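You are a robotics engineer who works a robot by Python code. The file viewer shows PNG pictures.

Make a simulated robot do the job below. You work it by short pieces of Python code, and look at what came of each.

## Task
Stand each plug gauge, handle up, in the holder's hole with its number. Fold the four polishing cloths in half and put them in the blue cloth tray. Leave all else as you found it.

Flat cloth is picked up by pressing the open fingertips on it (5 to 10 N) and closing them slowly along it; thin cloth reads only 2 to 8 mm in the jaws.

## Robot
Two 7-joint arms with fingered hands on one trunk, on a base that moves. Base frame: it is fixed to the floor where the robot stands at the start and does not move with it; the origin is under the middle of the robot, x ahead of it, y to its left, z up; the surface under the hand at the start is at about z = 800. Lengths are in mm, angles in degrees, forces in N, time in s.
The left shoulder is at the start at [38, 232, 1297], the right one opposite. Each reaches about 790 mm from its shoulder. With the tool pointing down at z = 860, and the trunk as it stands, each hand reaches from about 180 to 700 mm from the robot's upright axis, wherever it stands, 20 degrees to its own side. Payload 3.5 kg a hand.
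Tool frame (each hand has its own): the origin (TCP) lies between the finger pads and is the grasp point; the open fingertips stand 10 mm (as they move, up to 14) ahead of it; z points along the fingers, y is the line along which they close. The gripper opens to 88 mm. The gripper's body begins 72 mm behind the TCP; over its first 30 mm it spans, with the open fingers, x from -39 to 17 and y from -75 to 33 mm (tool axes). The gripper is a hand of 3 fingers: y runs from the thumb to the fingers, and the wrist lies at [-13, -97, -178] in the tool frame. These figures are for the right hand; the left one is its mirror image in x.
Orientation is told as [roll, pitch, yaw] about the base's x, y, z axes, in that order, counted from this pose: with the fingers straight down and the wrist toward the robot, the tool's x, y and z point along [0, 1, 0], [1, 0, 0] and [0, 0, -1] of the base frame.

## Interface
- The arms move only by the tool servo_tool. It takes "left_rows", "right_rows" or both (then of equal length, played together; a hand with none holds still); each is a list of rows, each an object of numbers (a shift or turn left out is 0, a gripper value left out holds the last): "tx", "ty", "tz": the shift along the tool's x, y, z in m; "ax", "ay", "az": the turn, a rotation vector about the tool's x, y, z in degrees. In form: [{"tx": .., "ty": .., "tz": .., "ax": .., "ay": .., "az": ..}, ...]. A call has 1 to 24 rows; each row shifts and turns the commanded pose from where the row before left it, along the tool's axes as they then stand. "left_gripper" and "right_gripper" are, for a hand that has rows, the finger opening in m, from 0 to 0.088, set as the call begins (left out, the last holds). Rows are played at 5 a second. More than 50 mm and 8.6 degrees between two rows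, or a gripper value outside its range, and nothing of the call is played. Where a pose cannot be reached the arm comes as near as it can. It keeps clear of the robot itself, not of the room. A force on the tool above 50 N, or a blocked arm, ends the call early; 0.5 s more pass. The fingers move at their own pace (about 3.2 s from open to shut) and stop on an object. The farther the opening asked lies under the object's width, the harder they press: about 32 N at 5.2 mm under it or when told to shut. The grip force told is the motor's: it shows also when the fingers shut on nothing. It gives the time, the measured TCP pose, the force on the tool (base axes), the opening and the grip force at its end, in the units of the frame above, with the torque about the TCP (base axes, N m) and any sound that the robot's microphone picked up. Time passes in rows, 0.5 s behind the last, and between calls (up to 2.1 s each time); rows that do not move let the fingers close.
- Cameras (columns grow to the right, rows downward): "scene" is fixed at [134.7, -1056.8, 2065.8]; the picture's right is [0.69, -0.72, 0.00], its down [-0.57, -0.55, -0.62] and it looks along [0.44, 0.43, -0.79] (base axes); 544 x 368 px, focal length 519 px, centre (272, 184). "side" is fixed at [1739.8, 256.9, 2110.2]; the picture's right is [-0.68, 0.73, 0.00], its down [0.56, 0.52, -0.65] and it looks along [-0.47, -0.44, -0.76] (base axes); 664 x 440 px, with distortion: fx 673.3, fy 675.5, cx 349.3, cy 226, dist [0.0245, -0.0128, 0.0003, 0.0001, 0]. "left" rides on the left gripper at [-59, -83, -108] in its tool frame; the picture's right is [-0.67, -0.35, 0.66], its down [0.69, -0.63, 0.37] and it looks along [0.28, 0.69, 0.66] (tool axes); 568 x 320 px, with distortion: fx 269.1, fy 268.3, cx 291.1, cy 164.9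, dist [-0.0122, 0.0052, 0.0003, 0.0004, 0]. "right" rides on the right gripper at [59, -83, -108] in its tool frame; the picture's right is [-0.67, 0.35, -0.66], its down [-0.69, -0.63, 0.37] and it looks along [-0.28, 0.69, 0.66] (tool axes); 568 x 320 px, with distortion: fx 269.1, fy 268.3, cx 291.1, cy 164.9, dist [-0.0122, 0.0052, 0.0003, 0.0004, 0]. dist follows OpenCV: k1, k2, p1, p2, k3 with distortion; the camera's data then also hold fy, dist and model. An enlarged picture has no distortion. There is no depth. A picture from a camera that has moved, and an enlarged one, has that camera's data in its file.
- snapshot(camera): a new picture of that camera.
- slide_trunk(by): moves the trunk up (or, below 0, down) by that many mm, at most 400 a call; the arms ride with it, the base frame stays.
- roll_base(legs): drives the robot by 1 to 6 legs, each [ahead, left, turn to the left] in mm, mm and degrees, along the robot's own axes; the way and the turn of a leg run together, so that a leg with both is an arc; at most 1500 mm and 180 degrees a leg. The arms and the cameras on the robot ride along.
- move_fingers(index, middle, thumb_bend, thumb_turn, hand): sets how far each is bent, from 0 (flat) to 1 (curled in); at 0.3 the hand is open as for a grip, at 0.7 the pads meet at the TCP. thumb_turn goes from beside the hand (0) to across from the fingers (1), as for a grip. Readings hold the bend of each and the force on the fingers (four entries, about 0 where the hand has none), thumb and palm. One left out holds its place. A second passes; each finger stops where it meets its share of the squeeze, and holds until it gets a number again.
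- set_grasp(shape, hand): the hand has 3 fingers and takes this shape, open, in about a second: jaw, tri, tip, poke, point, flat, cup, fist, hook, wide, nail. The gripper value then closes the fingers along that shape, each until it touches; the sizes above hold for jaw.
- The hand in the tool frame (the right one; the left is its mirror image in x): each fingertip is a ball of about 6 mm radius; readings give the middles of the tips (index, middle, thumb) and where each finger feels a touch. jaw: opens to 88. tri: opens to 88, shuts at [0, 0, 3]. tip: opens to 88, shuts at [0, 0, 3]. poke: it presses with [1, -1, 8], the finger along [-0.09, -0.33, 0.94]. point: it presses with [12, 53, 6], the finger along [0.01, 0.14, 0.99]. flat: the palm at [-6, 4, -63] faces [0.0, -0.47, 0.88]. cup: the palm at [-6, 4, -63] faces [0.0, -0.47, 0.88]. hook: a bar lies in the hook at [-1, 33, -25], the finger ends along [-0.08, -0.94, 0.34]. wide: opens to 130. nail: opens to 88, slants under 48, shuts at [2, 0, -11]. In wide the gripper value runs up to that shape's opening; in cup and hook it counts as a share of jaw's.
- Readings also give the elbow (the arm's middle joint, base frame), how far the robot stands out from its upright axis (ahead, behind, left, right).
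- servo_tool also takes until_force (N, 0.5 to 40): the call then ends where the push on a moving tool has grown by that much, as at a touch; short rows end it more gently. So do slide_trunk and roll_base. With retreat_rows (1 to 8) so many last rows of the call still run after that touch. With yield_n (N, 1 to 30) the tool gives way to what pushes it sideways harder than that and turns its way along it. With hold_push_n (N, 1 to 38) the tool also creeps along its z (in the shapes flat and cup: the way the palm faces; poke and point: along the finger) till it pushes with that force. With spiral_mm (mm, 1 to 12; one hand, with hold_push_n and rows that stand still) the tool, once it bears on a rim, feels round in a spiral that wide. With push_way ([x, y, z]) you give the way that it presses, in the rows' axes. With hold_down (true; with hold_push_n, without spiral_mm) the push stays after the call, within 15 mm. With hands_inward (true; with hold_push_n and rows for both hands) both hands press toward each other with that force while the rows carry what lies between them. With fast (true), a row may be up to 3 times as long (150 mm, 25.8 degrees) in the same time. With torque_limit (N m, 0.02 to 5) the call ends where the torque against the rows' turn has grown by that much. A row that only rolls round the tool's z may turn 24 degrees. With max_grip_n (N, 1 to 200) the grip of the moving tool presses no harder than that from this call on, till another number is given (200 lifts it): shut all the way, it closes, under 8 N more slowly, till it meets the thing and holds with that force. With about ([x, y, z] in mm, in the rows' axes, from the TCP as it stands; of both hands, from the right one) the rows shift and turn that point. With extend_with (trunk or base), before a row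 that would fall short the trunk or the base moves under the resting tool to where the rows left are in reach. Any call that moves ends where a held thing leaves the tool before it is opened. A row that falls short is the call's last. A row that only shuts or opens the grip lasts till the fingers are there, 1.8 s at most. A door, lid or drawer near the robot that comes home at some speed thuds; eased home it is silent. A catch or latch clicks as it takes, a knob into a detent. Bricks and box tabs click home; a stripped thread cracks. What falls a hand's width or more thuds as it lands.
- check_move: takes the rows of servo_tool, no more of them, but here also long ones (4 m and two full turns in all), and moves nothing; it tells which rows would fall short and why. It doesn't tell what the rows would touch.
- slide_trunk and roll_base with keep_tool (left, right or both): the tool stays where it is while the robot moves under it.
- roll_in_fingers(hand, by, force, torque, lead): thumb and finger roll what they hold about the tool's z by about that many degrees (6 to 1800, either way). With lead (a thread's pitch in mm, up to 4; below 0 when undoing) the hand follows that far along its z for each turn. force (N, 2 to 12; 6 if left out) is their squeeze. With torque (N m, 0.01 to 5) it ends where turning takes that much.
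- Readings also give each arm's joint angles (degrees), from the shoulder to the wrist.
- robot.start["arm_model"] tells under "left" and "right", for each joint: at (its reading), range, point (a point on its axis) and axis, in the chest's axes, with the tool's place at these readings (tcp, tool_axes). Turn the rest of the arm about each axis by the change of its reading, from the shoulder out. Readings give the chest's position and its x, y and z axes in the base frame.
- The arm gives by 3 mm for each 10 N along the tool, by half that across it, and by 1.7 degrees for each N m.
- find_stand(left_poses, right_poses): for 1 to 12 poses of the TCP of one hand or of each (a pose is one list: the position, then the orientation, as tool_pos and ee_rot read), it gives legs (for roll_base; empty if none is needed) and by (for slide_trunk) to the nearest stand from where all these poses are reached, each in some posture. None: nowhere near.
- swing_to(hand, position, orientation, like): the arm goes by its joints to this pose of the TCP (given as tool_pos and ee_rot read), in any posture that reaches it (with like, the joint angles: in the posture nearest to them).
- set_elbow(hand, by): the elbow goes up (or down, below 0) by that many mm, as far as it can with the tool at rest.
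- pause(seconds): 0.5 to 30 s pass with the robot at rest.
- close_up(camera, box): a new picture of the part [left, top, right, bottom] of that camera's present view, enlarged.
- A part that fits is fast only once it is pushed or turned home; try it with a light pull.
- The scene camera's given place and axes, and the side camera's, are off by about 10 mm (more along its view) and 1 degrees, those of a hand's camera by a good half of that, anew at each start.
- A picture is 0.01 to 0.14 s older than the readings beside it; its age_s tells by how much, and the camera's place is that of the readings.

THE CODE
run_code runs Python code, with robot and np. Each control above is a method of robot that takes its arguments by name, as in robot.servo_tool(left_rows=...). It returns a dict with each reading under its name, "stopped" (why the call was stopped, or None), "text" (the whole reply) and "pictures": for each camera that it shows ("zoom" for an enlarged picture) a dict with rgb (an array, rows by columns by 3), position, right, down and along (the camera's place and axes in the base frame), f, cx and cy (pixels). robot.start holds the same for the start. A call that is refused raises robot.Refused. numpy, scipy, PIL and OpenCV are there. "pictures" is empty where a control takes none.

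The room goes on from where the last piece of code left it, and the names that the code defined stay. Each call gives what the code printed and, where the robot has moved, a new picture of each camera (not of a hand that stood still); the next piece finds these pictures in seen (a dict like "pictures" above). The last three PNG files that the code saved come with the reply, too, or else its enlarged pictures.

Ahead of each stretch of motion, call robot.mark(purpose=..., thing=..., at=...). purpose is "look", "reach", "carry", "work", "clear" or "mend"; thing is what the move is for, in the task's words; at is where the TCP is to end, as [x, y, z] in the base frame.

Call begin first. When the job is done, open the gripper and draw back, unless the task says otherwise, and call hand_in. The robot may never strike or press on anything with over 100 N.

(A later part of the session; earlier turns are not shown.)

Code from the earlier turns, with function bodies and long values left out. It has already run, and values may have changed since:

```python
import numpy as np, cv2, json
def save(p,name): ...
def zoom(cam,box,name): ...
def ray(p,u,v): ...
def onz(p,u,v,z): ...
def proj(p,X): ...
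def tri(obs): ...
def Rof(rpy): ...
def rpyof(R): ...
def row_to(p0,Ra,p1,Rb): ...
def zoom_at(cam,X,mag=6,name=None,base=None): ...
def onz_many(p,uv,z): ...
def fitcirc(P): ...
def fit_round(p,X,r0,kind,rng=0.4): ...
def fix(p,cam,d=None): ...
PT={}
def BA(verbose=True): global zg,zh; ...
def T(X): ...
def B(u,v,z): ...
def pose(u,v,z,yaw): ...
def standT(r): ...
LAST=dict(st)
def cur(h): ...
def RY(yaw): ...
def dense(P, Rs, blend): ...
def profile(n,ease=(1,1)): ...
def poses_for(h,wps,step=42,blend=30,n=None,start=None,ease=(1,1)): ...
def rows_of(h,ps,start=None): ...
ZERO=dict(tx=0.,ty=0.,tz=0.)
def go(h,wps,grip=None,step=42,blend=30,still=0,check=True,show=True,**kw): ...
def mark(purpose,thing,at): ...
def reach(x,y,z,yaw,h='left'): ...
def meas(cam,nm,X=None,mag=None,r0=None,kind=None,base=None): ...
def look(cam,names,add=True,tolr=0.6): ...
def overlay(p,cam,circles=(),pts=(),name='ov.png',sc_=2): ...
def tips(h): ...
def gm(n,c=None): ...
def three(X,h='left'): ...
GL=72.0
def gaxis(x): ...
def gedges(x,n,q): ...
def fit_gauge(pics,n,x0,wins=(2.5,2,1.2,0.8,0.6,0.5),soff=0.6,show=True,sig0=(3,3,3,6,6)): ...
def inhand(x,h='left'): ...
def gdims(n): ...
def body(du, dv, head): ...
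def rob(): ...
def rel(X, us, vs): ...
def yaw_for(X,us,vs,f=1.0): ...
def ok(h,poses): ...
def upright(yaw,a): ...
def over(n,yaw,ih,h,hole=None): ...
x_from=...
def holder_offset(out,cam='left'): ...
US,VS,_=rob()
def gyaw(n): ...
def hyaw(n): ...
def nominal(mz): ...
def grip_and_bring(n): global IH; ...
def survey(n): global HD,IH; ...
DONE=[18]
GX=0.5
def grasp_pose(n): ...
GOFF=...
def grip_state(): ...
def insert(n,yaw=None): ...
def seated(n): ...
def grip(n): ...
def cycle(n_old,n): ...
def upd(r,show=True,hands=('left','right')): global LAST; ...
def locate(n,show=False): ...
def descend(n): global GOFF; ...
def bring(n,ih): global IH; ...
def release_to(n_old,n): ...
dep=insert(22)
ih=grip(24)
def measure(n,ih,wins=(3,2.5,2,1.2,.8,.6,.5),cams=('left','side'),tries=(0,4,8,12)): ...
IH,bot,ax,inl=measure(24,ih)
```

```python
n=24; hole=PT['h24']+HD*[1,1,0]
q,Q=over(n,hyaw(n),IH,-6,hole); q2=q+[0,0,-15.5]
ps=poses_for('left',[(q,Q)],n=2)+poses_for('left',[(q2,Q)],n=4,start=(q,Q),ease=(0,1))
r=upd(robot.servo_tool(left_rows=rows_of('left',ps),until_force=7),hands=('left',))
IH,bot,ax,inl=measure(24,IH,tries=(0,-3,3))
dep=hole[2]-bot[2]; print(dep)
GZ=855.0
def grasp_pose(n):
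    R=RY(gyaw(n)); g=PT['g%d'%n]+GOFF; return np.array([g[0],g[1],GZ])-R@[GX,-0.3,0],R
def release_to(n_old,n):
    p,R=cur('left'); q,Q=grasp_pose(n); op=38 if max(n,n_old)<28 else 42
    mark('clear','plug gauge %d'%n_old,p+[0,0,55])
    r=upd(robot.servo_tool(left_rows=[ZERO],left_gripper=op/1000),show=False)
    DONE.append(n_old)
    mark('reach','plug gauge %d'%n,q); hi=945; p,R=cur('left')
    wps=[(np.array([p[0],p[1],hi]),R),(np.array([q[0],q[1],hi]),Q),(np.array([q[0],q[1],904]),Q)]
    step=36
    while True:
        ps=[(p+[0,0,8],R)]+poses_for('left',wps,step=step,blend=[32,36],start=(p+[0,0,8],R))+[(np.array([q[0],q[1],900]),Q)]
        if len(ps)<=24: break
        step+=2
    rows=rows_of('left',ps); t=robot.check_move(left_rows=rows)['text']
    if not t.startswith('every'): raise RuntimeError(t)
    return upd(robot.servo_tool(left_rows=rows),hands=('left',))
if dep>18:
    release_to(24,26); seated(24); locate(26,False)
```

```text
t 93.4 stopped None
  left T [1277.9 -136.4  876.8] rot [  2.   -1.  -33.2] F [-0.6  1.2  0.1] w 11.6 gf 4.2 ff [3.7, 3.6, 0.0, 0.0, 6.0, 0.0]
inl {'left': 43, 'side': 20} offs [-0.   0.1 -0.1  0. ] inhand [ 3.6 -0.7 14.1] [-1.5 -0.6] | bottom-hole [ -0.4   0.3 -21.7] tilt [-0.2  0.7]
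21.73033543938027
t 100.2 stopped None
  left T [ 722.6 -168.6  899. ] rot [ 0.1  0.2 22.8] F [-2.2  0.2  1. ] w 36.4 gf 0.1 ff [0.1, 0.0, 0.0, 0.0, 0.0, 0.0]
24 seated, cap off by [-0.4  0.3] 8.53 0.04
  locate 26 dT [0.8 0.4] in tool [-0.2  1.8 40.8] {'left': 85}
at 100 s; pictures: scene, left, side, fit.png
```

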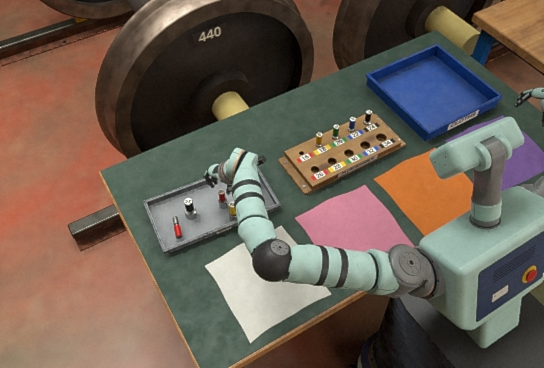

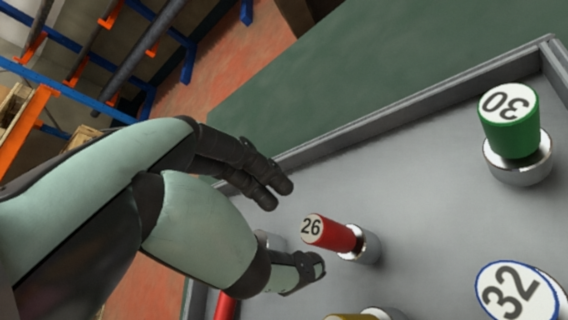

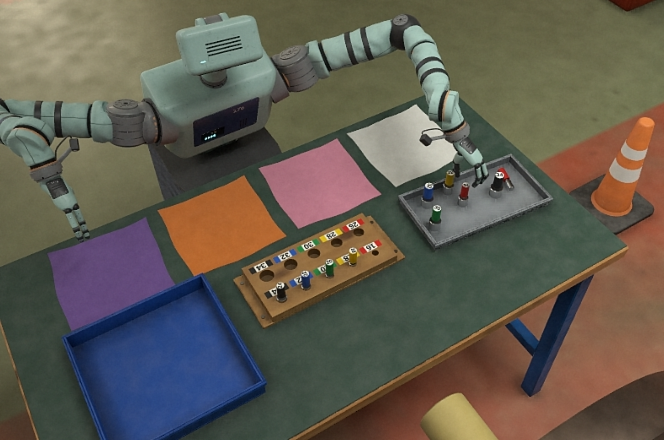

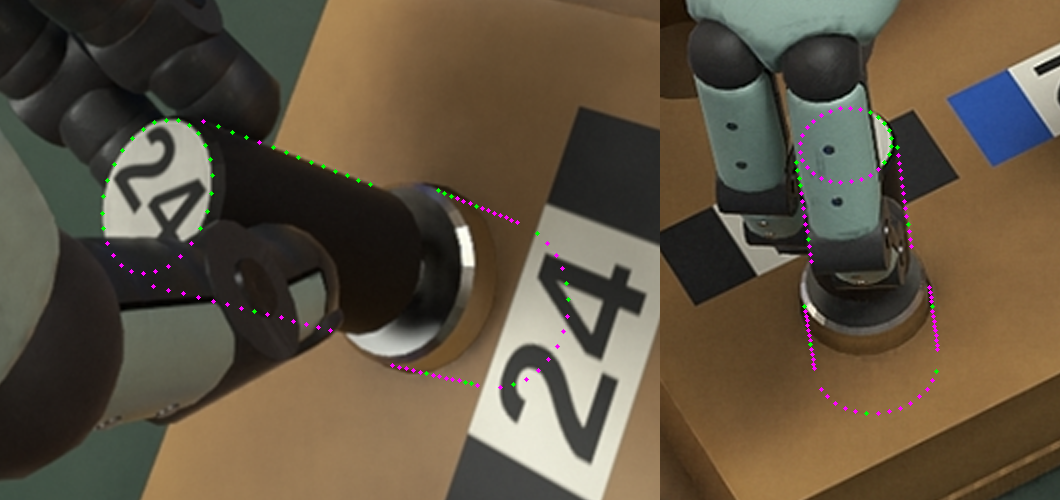

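```python
GX=0.2; YAWS={26:36.}
def gyaw(n): return YAWS.get(n,float(yaw_for(PT['g%d'%n],US,VS)))
def descend(n):
    global GOFF
    x,m,k=locate(n)
    if k<45: raise RuntimeError('not found')
    GOFF=(x[:3]-PT['g%d'%n])*[1,1,0]
    q,Q=grasp_pose(n); r=go('left',[(q+[0,0,26],Q),(q,Q)],step=14,blend=8)
    x,m,k=locate(n,True)
    if k<45 or abs(m[0]-GX)>1.5 or abs(m[1])>2: raise RuntimeError('off centre')
def grip(n):
    rr=gdims(n)[1]+6; cw=rr+np.sqrt(rr*rr-49)-13.5; ask=cw-6.8
    r=upd(robot.servo_tool(left_rows=[ZERO]*3,left_gripper=float(ask)/1000,max_grip_n=15),hands=('left',))
    if not grip_state(): raise RuntimeError('uneven grip')
    m,a,bt=nominal(cur('left')[0][2]-(zg-20)+0.4); d=np.array([-2.5,0.2,0]); return m+d,a,bt+d
def bring(n,ih):
    global IH
    IH=ih; p,R=cur('left')
    q,Q=over(n,hyaw(n),IH,12); mark('carry','plug gauge %d'%n,q-[0,0,32]); hi=965
    r=go('left',[(p+[0,0,18],R)],step=9)
    if not grip_state(): raise RuntimeError('uneven grip')
    p,R=cur('left')
    wps=[(np.array([p[0],p[1],hi]),R),(np.array([q[0],q[1],hi]),Q),(q+[0,0,8],Q)]
    step=34
    while True:
        ps=poses_for('left',wps,step=step,blend=[34,36])+[(q+[0,0,2],Q),(q,Q)]
        if len(ps)<=24: break
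        step+=2
    rows=rows_of('left',ps); t=robot.check_move(left_rows=rows)['text']
    if not t.startswith('every'): raise RuntimeError(t)
    r=upd(robot.servo_tool(left_rows=rows),hands=('left',)); print('  rows',len(rows),r['left_joint angles'])
    if not grip_state(): raise RuntimeError('uneven grip')
descend(26); ih=grip(26); bring(26,ih); survey(26)
```

```text
locate 26 dT [0.8 0.4] in tool [-0.2  1.8 40.8] {'left': 84}
t 102.6 stopped None
  left T [ 722.5 -166.7  855.2] rot [ 0.  -0.1 35.9] F [0.1 0.7 1.5] w 36.4 gf 0.0 ff [0.1, 0.0, 0.0, 0.1, 0.0, 0.1]
  locate 26 dT [0.7 0.3] in tool [ 0.6 -0.  -3. ] {'left': 76}
t 104.3 stopped None
  left T [ 722.6 -166.6  855.3] rot [ 0.  -0.1 35.9] F [0.3 0.9 1.4] w 14.6 gf 13.2 ff [6.6, 3.4, 0.1, 0.1, 9.8, 0.0]
  tips [[-5.0, 13.0, 3.2], [9.4, 12.6, 3.5], [0.2, -11.7, 2.6]] touch [[-3.3, 9.4, 2.7], [7.3, 8.8, 2.6], [0.8, -8.4, 1.6]]
t 105.3 stopped None
  left T [ 722.1 -166.4  873.3] rot [ 0.  -0.1 35.9] F [ 0.8  1.  -2.9] w 13.6 gf 14.8 ff [7.2, 4.3, 0.0, 0.0, 11.5, 0.0]
  tips [[-5.7, 12.5, 2.6], [9.3, 12.0, 2.7], [0.0, -11.0, 1.7]] touch [[-4.2, 9.6, 2.6], [6.9, 9.2, 3.1], [1.0, -6.7, 1.8]]
t 109.5 stopped None
  left T [1019.  -208.1  894.5] rot [ -0.1  -1.7 -10.8] F [ 0.9  1.2 -1.4] w 13.9 gf 14.9 ff [8.6, 4.8, 0.0, 0.0, 11.5, 0.0]
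  rows 17 [129.9, 71.6, -99.7, 113.8, 92.4, -66.6, 85.8]
  tips [[-5.1, 12.9, 2.8], [9.6, 11.1, 1.9], [0.2, -12.8, 1.8]] touch [[-3.4, 10.1, 3.1], [8.4, 9.0, 2.1], [1.2, -8.3, 1.9]]
left h16 dT [ 0.4 -0. ] d 17.19 e 0.04 ok
left h28 dT [ 0.3 -0.1] d 29.18 e 0.06 ok
left h30 dT [0.2 0. ] d 31.1 e 0.07 ok
holder [ 0.3  0.  -0.1] 0.5169880795979483
inl {'left': 76, 'side': 65} offs [-0.1 -0.3  0.  -0.6] inhand [ 1.8  0.6 -2.5] [ 1.4 -0.4] | bottom-hole [-1.7  3.6 12.5] tilt [-1.   1.6]
at 110 s; pictures: scene, left, side, fit.png
```

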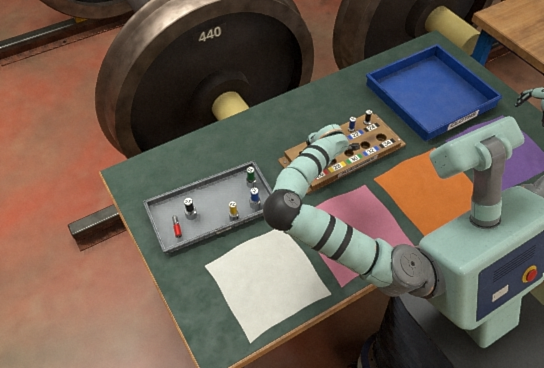

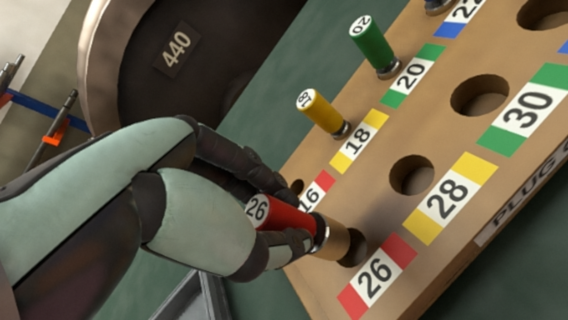

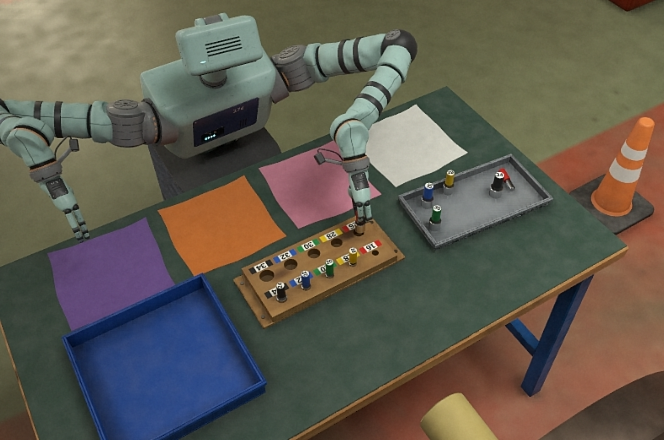

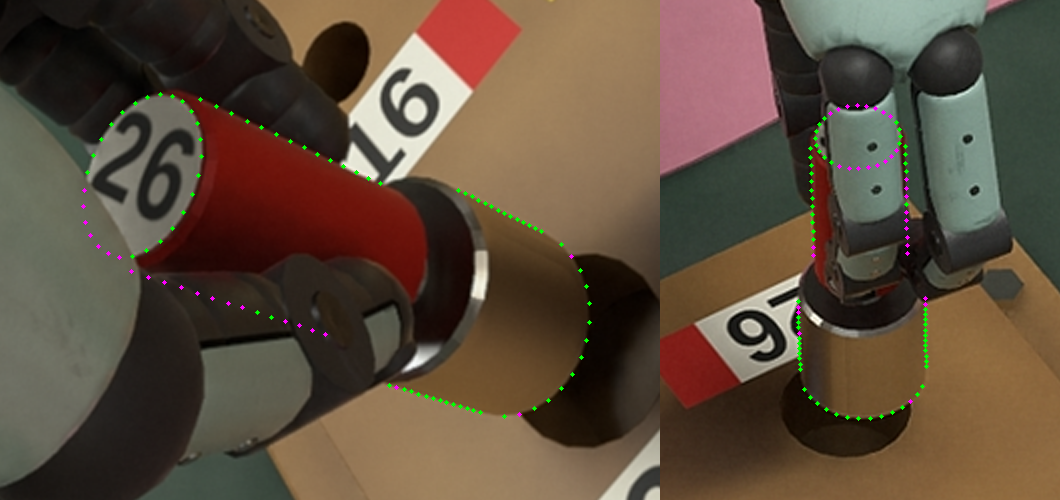

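```python
def insert(n,yaw=None):
    yaw=hyaw(n) if yaw is None else yaw
    hole=PT['h%d'%n]+HD*[1,1,0]
    q,Q=over(n,yaw,IH,3.5,hole); q2=q+[0,0,-25.3]
    ps=poses_for('left',[(q,Q)],n=3)+poses_for('left',[(q2,Q)],n=6,start=(q,Q),ease=(0,1))
    r=upd(robot.servo_tool(left_rows=rows_of('left',ps),until_force=7),hands=('left',))
    p,R=cur('left'); dep=hole[2]-(p+R@IH[2])[2]
    # check by the cap's height in the hand camera
    b=fix(robot.snapshot(camera='left')['pictures']['left'],'left'); z=zoom_at('left',p+R@[3,0,25],mag=2.6,base=b); save(z,'ins.png')
    x,inl=fit_gauge({'left':z},n,x_from(IH),wins=(2,1.2,.8,.6,.5),soff=0.05,sig0=(.5,.5,3,.5,.5),show=False)
    dep2=hole[2]-(x[2]-52); print('depth by tool',round(dep,1),'by cap',round(dep2,1),inl)
    return min(dep,dep2)
def cycle(n_old,n):
    dep=insert(n_old)
    if dep<18: raise RuntimeError('not home')
    r=release_to(n_old,n); seated(n_old)
    if r['stopped']: raise RuntimeError(r['stopped'])
    descend(n); bring(n,grip(n)); survey(n)
cycle(26,28)
```

```text
t 111.8 stopped None
  left T [1020.  -210.2  860.6] rot [ -1.3  -0.5 -11.2] F [-0.7 -0.8 -0.8] w 13.6 gf 15.1 ff [8.2, 5.5, 0.1, 0.0, 11.9, 0.1]
depth by tool 21.5 by cap 21.0 {'left': 55}
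t 116.6 stopped None
  left T [ 728.1 -223.3  899.2] rot [-0.1  0.1 24.5] F [-1.5 -0.3  1.8] w 41.8 gf 0.0 ff [0.0, 0.1, 0.0, 0.0, 0.0, 0.0]
26 seated, cap off by [0.6 1.4] 8.53 0.04
  locate 28 dT [0.7 0.4] in tool [-0.4  0.7 41.1] {'left': 90}
t 118.0 stopped None
  left T [ 727.8 -222.8  855.3] rot [-0.1  0.1 25. ] F [-1.8  0.4  0. ] w 41.8 gf 0.0 ff [0.0, 0.0, 0.1, 0.0, 0.0, 0.1]
  locate 28 dT [0.5 0.5] in tool [-0.4  0.1 -2.8] {'left': 87}
t 119.3 stopped None
  left T [ 728.2 -223.1  854.9] rot [-0.1  0.1 25. ] F [-0.  -0.6 -0.6] w 15.6 gf 14.1 ff [8.4, 1.9, 0.1, 0.1, 11.0, 0.0]
  tips [[-6.3, 13.0, 2.4], [9.0, 11.4, 2.4], [0.4, -13.3, 2.5]] touch [[-4.0, 9.7, 3.0], [7.2, 8.2, 1.9], [-0.7, -8.3, 1.3]]
t 120.6 stopped None
  left T [ 728.5 -222.7  872.5] rot [-0.1  0.1 25. ] F [-0.6  1.8 -4.1] w 13.3 gf 15.1 ff [9.9, 3.2, 0.1, 0.0, 12.3, 0.0]
  tips [[-6.0, 12.9, 3.6], [9.0, 11.9, 3.2], [-0.3, -12.1, 2.6]] touch [[-4.2, 10.2, 3.2], [5.7, 8.9, 3.6], [-0.3, -9.2, 1.7]]
t 125.5 stopped None
  left T [1083.2 -210.3  892.9] rot [  0.4  -1.2 -18.8] F [-1.2  0.8 -1.3] w 13.6 gf 14.8 ff [11.1, 3.6, 0.0, 0.0, 13.1, 0.1]
  rows 19 [128.8, 62.5, -96.0, 109.9, 93.7, -66.3, 82.7]
  tips [[-5.5, 13.6, 3.3], [8.5, 10.8, 2.9], [-0.1, -13.3, 2.2]] touch [[-3.1, 9.4, 3.2], [6.3, 8.0, 2.9], [-0.4, -9.6, 2.3]]
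left h16 dT [1.  0.9] d 16.15 e 0.55 BAD
left h30 dT [0.1 0.2] d 31.16 e 0.06 ok
left h32 dT [0.1 0.2] d 33.12 e 0.02 ok
holder [0.1 0.2 0.1] 0.04474721603548645
inl {'left': 82, 'side': 38} offs [-0.1 -0.2 -0.1 -0.4] inhand [ 0.3  0.1 -2.7] [ 1.  -1.1] | bottom-hole [-0.3 -0.1 11. ] tilt [-1.3  0.5]
at 125 s; pictures: scene, left, side, ins.png, fit.png
```

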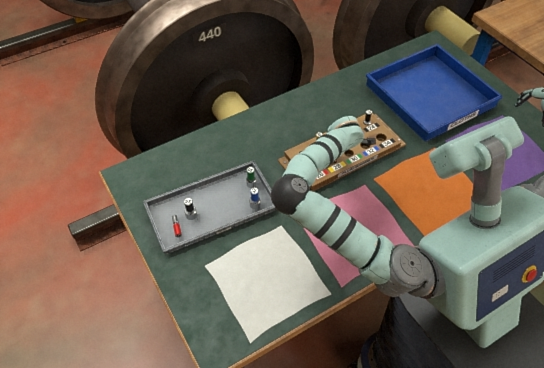

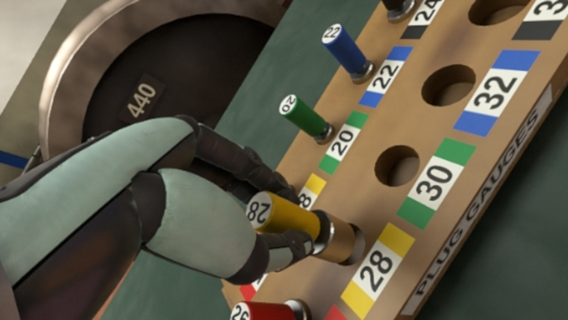

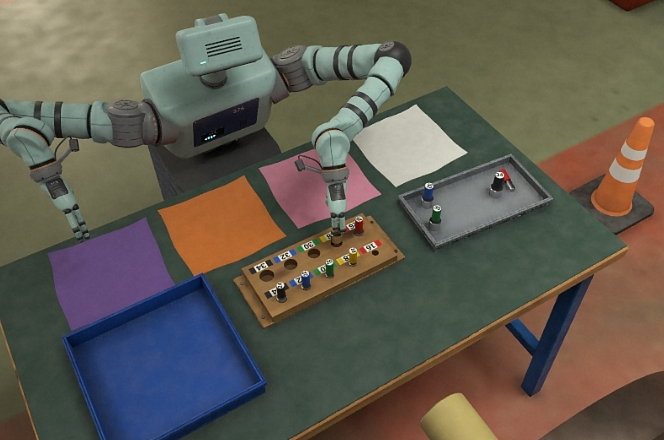

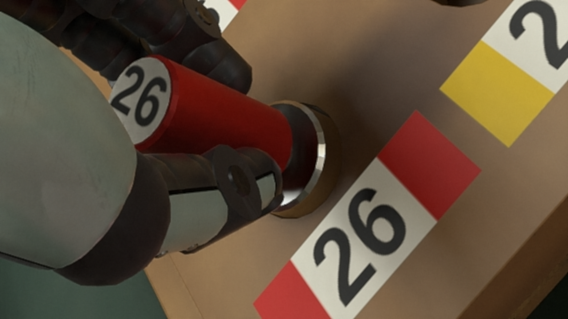

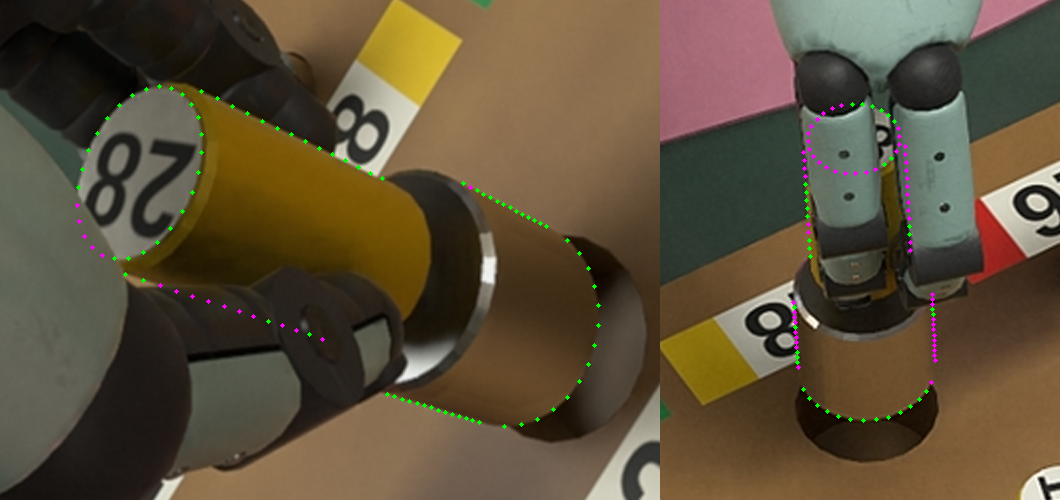

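```python
GX=0.6
def grip_state():
    r=LAST; t=r.get('left_touch'); print('  tips',r['left_fingertips'],'touch',t)
    ff=r['left_finger forces']; tp=np.array(r['left_fingertips'])
    return r['stopped'] is None and ff[0]>0.3 and ff[1]>0.3 and ff[4]>3 and abs(tp[0,1]-tp[1,1])<4
cycle(28,30)
```

```text
t 127.7 stopped None
  left T [1083.1 -209.2  860.3] rot [ -1.1  -1.5 -18.3] F [ 0.1  0.8 -0.1] w 13.3 gf 14.7 ff [9.6, 3.6, 0.0, 0.1, 12.8, 0.0]
depth by tool 21.6 by cap 21.5 {'left': 51}
t 132.2 stopped None
  left T [ 832.4 -139.7  899.4] rot [-0.1  0.2 10.6] F [-0.4  1.1  1.7] w 41.1 gf 0.1 ff [0.1, 0.0, 0.0, 0.1, 0.0, 0.0]
28 seated, cap off by [1.  1.3] 9.04 0.04
  locate 30 dT [0.4 0.3] in tool [ 0.6 -1.1 41.2] {'left': 93}
t 133.6 stopped None
  left T [ 832.8 -140.8  854.8] rot [-0.1  0.2 10.6] F [ 0.6 -1.6  1.4] w 41.1 gf 0.1 ff [0.0, 0.0, 0.0, 0.1, 0.0, 0.1]
  locate 30 dT [0.4 0.1] in tool [ 0.8 -0.3 -3.4] {'left': 81}
t 135.0 stopped None
  left T [ 832.5 -140.7  854. ] rot [-0.1  0.2 10.6] F [ 0.4 -0.4  1.1] w 15.6 gf 10.4 ff [7.4, 2.5, 0.0, 0.0, 9.8, 0.0]
  tips [[-5.0, 12.6, 3.3], [8.7, 11.8, 2.2], [0.0, -15.5, 1.5]] touch [[-3.4, 9.9, 3.0], [6.3, 9.2, 1.4], [-0.6, -10.3, 2.4]]
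t 135.9 stopped None
  left T [ 832.4 -140.5  872.2] rot [-0.1  0.2 10.6] F [-0.9  1.4 -3.5] w 15.0 gf 15.2 ff [9.3, 3.6, 0.1, 0.0, 12.0, 0.0]
  tips [[-4.0, 13.4, 4.2], [8.7, 11.8, 2.2], [0.0, -15.5, 1.5]] touch [[-2.4, 10.8, 4.0], [6.7, 8.5, 2.1], [-0.1, -10.5, 1.0]]
t 139.7 stopped None
  left T [1147.  -211.6  891.4] rot [  0.5  -1.3 -25.8] F [ 0.1  1.4 -3.3] w 15.0 gf 14.9 ff [9.2, 3.7, 0.0, 0.1, 11.9, 0.0]
  rows 18 [129.3, 53.1, -94.9, 104.3, 94.4, -63.8, 79.3]
  tips [[-4.0, 13.4, 4.2], [8.7, 11.8, 2.2], [0.0, -15.5, 1.5]] touch [[-2.9, 10.3, 3.9], [7.2, 9.4, 2.0], [0.2, -11.2, 1.9]]
left h32 dT [-0.  -0.1] d 33.08 e 0.06 ok
left h34 dT [-0.2  0.1] d 35.02 e 0.04 ok
holder [ 0.   0.1 -0.2] 0.44331306460652803
inl {'left': 78, 'side': 34} offs [-0.1 -0.1 -0.1 -0.4] inhand [ 0.6 -1.1 -3.9] [ 0.6 -0.1] | bottom-hole [-0.5 -1.  10.7] tilt [-0.4  1.6]
at 140 s; pictures: scene, left, side, ins.png, fit.png
```

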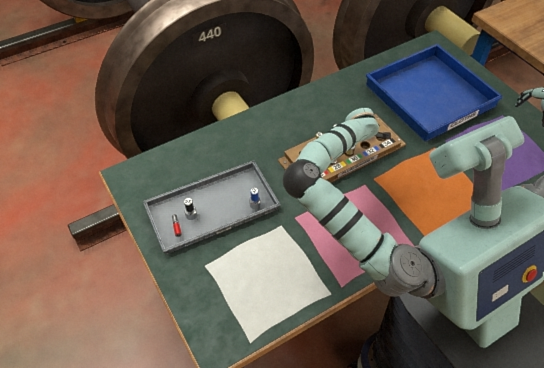

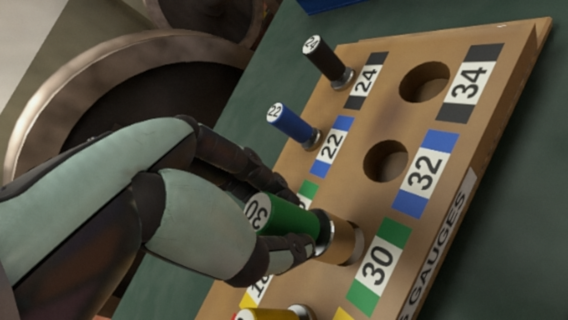

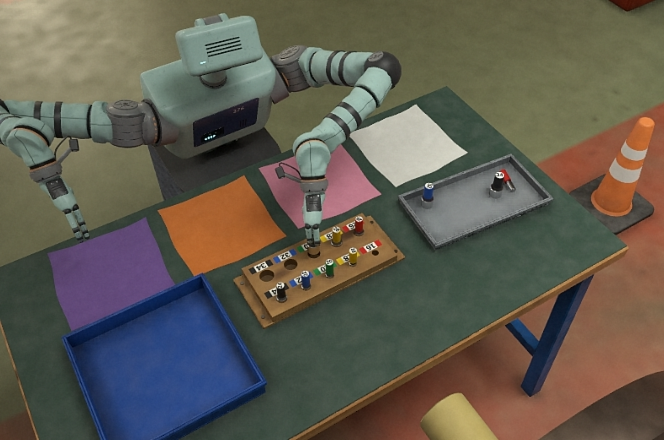

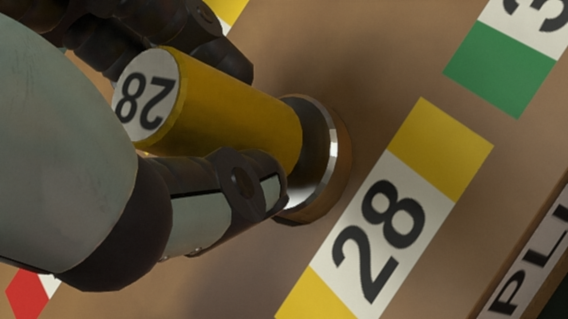

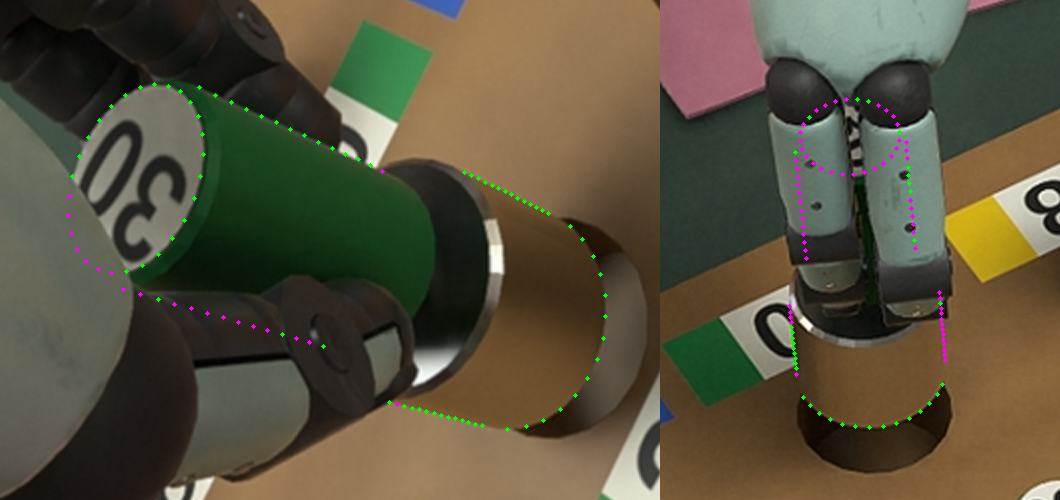

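```python
cycle(30,32)
```

```text
t 142.0 stopped None
  left T [1147.7 -209.1  859.2] rot [ -0.6  -0.5 -25.5] F [ 0.6  0.4 -0.4] w 14.6 gf 15.0 ff [8.5, 3.2, 0.1, 0.0, 12.4, 0.1]
depth by tool 21.5 by cap 21.2 {'left': 46}
t 147.1 stopped None
  left T [ 803.  -213.6  898.9] rot [-0.1  0.2 15.8] F [-0.7  1.6  1.4] w 42.2 gf 0.1 ff [0.1, 0.1, 0.1, 0.1, 0.0, 0.0]
30 seated, cap off by [1.2 1.2] 9.7 0.02
  locate 32 dT [0.5 0.3] in tool [-0.7 -0.  40.8] {'left': 87}
t 148.4 stopped None
  left T [ 804.7 -212.8  854.9] rot [-0.1  0.2 15.8] F [-1.7  0.7  0.7] w 42.2 gf 0.0 ff [0.1, 0.0, 0.0, 0.0, 0.0, 0.0]
  locate 32 dT [0.5 0.4] in tool [ 1.2 -0.4 -3.2] {'left': 75}
t 149.8 stopped None
  left T [ 804.9 -212.9  855.2] rot [-0.1  0.2 15.8] F [-1.6 -0.   0.7] w 18.4 gf 15.3 ff [8.3, 3.4, 0.0, 0.0, 12.6, 0.0]
  tips [[-4.1, 13.5, 3.1], [10.1, 14.3, 2.1], [0.6, -13.9, 2.3]] touch [[-3.6, 11.7, 2.4], [8.2, 10.6, 1.7], [1.0, -9.9, 2.0]]
t 151.5 stopped None
  left T [ 805.3 -212.8  873.3] rot [-0.1  0.2 15.8] F [-1.1  0.4 -3.9] w 18.4 gf 14.6 ff [8.5, 3.3, 0.0, 0.0, 11.9, 0.0]
  tips [[-5.0, 15.2, 3.3], [10.1, 14.3, 2.1], [0.6, -13.9, 2.3]] touch [[-5.1, 10.6, 2.5], [8.1, 11.5, 1.3], [-0.5, -9.9, 1.9]]
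t 156.5 stopped None
  left T [1210.7 -211.4  893.4] rot [  0.2  -1.5 -31.9] F [ 0.1  0.2 -3.6] w 18.0 gf 15.0 ff [8.4, 3.4, 0.0, 0.1, 11.8, 0.0]
  rows 20 [129.0, 43.3, -92.5, 95.9, 96.4, -62.4, 74.0]
  tips [[-5.0, 15.2, 3.3], [10.4, 14.6, 2.4], [0.6, -13.9, 2.3]] touch [[-4.1, 11.0, 3.3], [8.3, 11.2, 2.0], [-0.2, -9.8, 2.4]]
left h34 dT [-0.3 -0. ] d 35.05 e 0.07 ok
holder [-0.3 -0.  -0. ] 0.0049931426565932215
inl {'left': 73, 'side': 40} offs [-0.3  0.2 -0.4 -0.2] inhand [ 1.1  0.6 -2.9] [ 0.5 -0.4] | bottom-hole [-0.1  0.9 11.7] tilt [-0.   1.3]
at 157 s; pictures: scene, left, side, ins.png, fit.png
```

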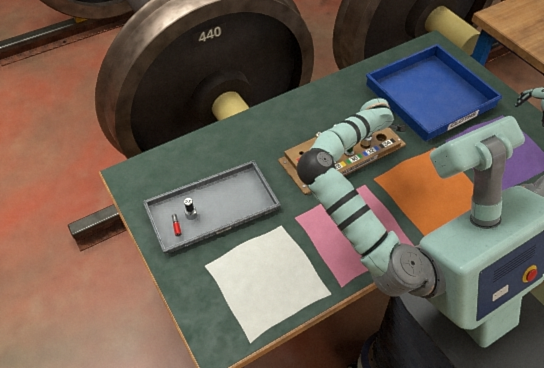

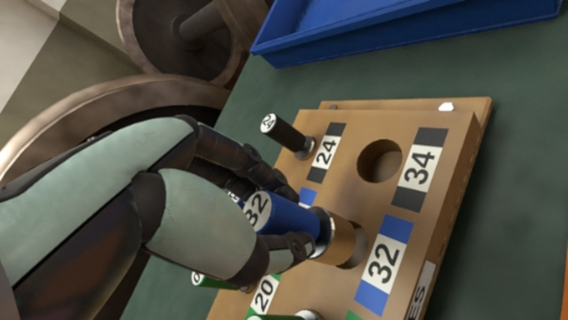

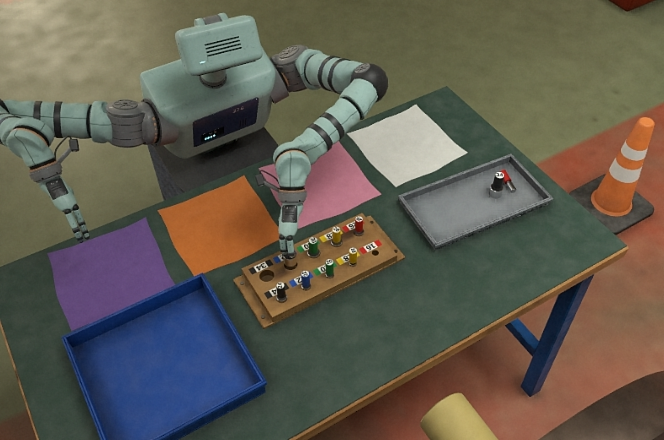

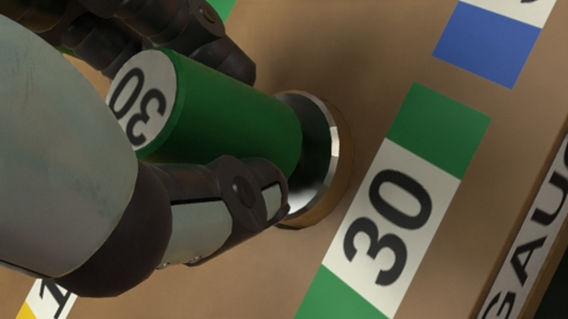

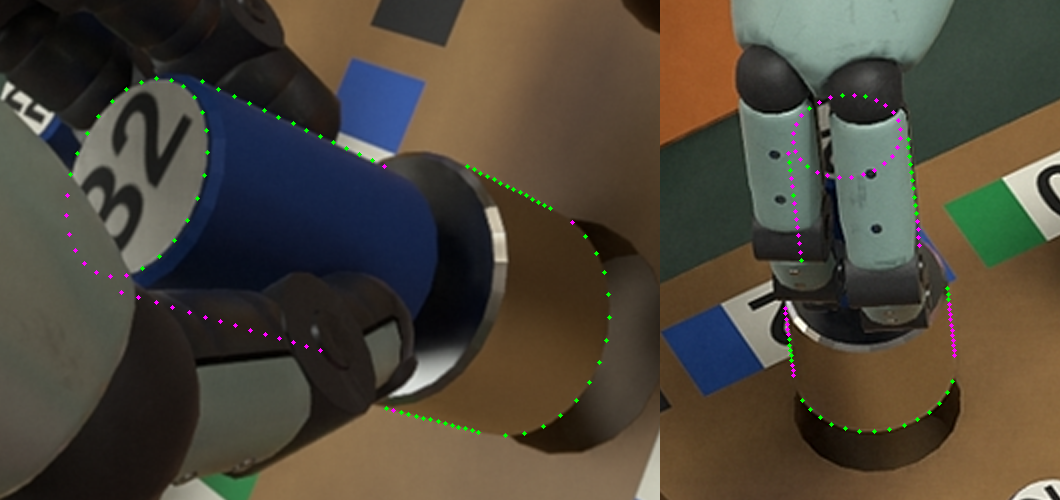

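```python
def grip(n):
    rr=gdims(n)[1]+6; cw=rr+np.sqrt(rr*rr-49)-13.5; ask=cw-7.5
    r=upd(robot.servo_tool(left_rows=[ZERO]*3,left_gripper=float(ask)/1000,max_grip_n=18),hands=('left',))
    if not grip_state(): raise RuntimeError('uneven grip')
    m,a,bt=nominal(cur('left')[0][2]-(zg-20)+0.4); d=np.array([-2.5,0.2,0]); return m+d,a,bt+d
cycle(32,34)
```

```text
t 158.6 stopped None
  left T [1211.3 -211.5  860.3] rot [ -0.3  -0.3 -32. ] F [-1.2  1.7 -0.9] w 18.0 gf 15.0 ff [8.4, 3.5, 0.0, 0.1, 12.2, 0.1]
depth by tool 21.4 by cap 21.2 {'left': 42}
t 165.6 stopped None
  left T [ 625.3 -151.1  897.4] rot [ 0.   0.3 30.7] F [ 0.2  1.2 -0.5] w 41.1 gf 0.1 ff [0.0, 0.0, 0.0, 0.0, 0.1, 0.0]
32 seated, cap off by [0.2 0.3] 10.37 0.01
  locate 34 dT [0.8 0.3] in tool [-1.3  1.8 39.3] {'left': 77}
t 166.9 stopped None
  left T [ 626.3 -147.9  854.3] rot [ 0.   0.3 30.8] F [-0.9  1.   0.3] w 41.1 gf 0.2 ff [0.0, 0.1, 0.1, 0.0, 0.0, 0.0]
  locate 34 dT [0.9 0.4] in tool [ 0.9 -0.6 -3.8] {'left': 66}
t 168.3 stopped None
  left T [ 626.3 -148.3  855.1] rot [ 0.   0.2 30.8] F [0.5 0.2 1.1] w 18.7 gf 17.8 ff [9.3, 3.6, 0.0, 0.0, 15.3, 0.1]
  tips [[-5.7, 14.2, 3.3], [9.5, 15.1, 1.9], [1.2, -15.0, 2.2]] touch [[-5.1, 11.6, 2.4], [7.9, 11.0, 2.2], [2.0, -11.1, 2.1]]
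t 169.5 stopped None
  left T [ 625.4 -148.2  872.8] rot [-0.1  0.3 30.7] F [-1.6  0.4 -4.8] w 18.0 gf 17.8 ff [10.4, 3.8, 0.0, 0.1, 13.9, 0.1]
  tips [[-5.7, 14.2, 3.3], [9.5, 15.1, 1.9], [-0.1, -14.2, 2.1]] touch [[-4.5, 11.6, 2.9], [7.9, 10.9, 2.1], [0.1, -11.6, 1.8]]
t 175.3 stopped None
  left T [1275.9 -209.1  892. ] rot [  0.   -1.7 -37.1] F [-0.9 -1.1 -3.1] w 17.7 gf 17.3 ff [11.7, 5.2, 0.1, 0.0, 14.8, 0.1]
  rows 24 [128.9, 32.5, -90.5, 84.7, 98.8, -61.2, 67.6]
  tips [[-5.5, 15.0, 2.8], [8.8, 14.6, 1.7], [-1.9, -14.7, 2.0]] touch [[-3.7, 12.5, 3.8], [6.6, 11.7, 1.7], [-1.3, -11.1, 2.1]]
inl {'left': 74, 'side': 41} offs [-0.3  0.3 -0.2 -0.3] inhand [ 0.4 -0.1 -2.7] [ 0.4 -0.6] | bottom-hole [ 1.6  2.3 10.1] tilt [0.4 1.2]
at 175 s; pictures: scene, left, side, ins.png, fit.png
```

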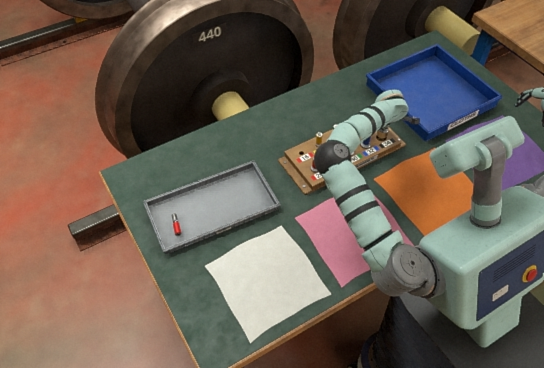

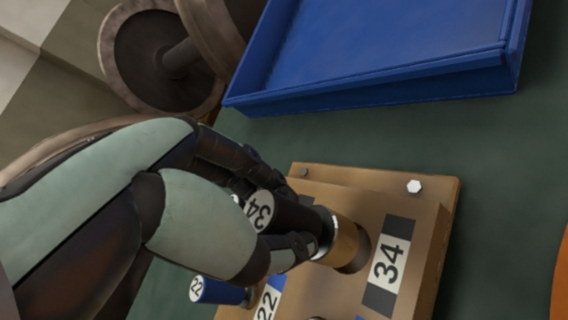

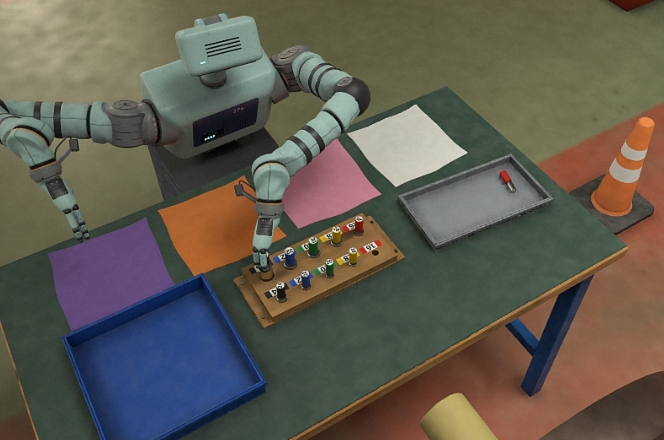

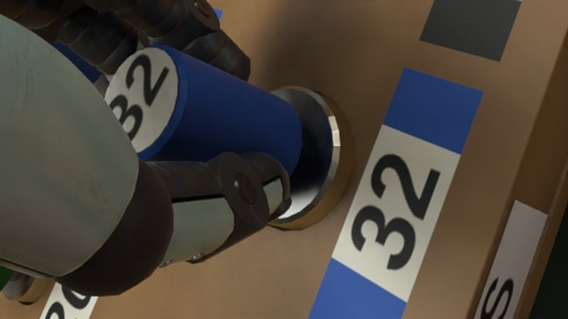

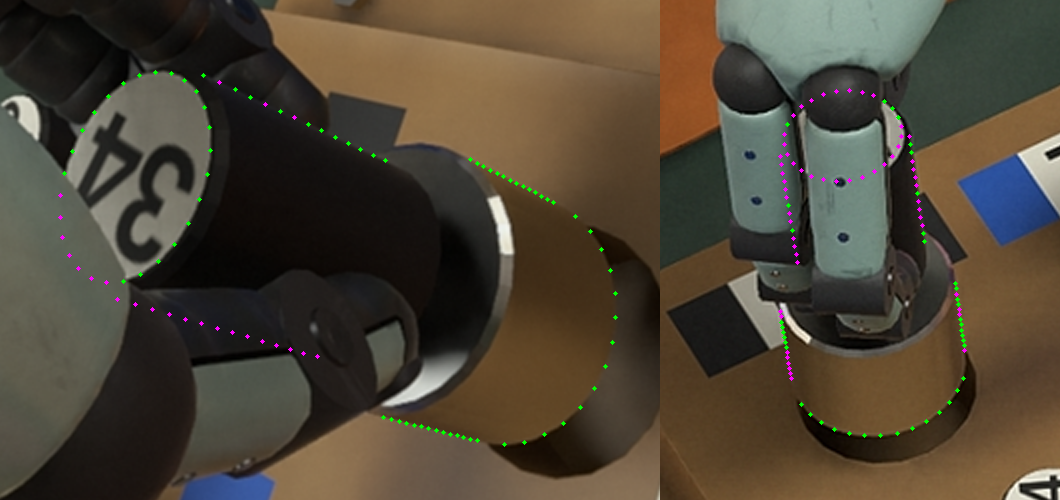

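```python
HD=B(-0.3,0,0)
dep=insert(34)
X=B(575,-180,815); PL={}
for cam,k in [('scene','a'),('side','b')]:
    b=fix(robot.snapshot(camera=cam)['pictures'][cam],cam); PL[cam]=zoom_at(cam,X,mag=6,base=b); overlay(PL[cam],cam,name=k+'.png')
```

```text
t 177.6 stopped None
  left T [1274.1 -210.8  860.3] rot [  0.   -0.6 -37. ] F [-0.2 -0.1 -0.5] w 17.3 gf 18.5 ff [10.9, 4.6, 0.0, 0.1, 15.3, 0.0]
depth by tool 21.6 by cap 21.5 {'left': 45}
at 178 s; pictures: scene, left, side, ins.png, a.png, b.png
```

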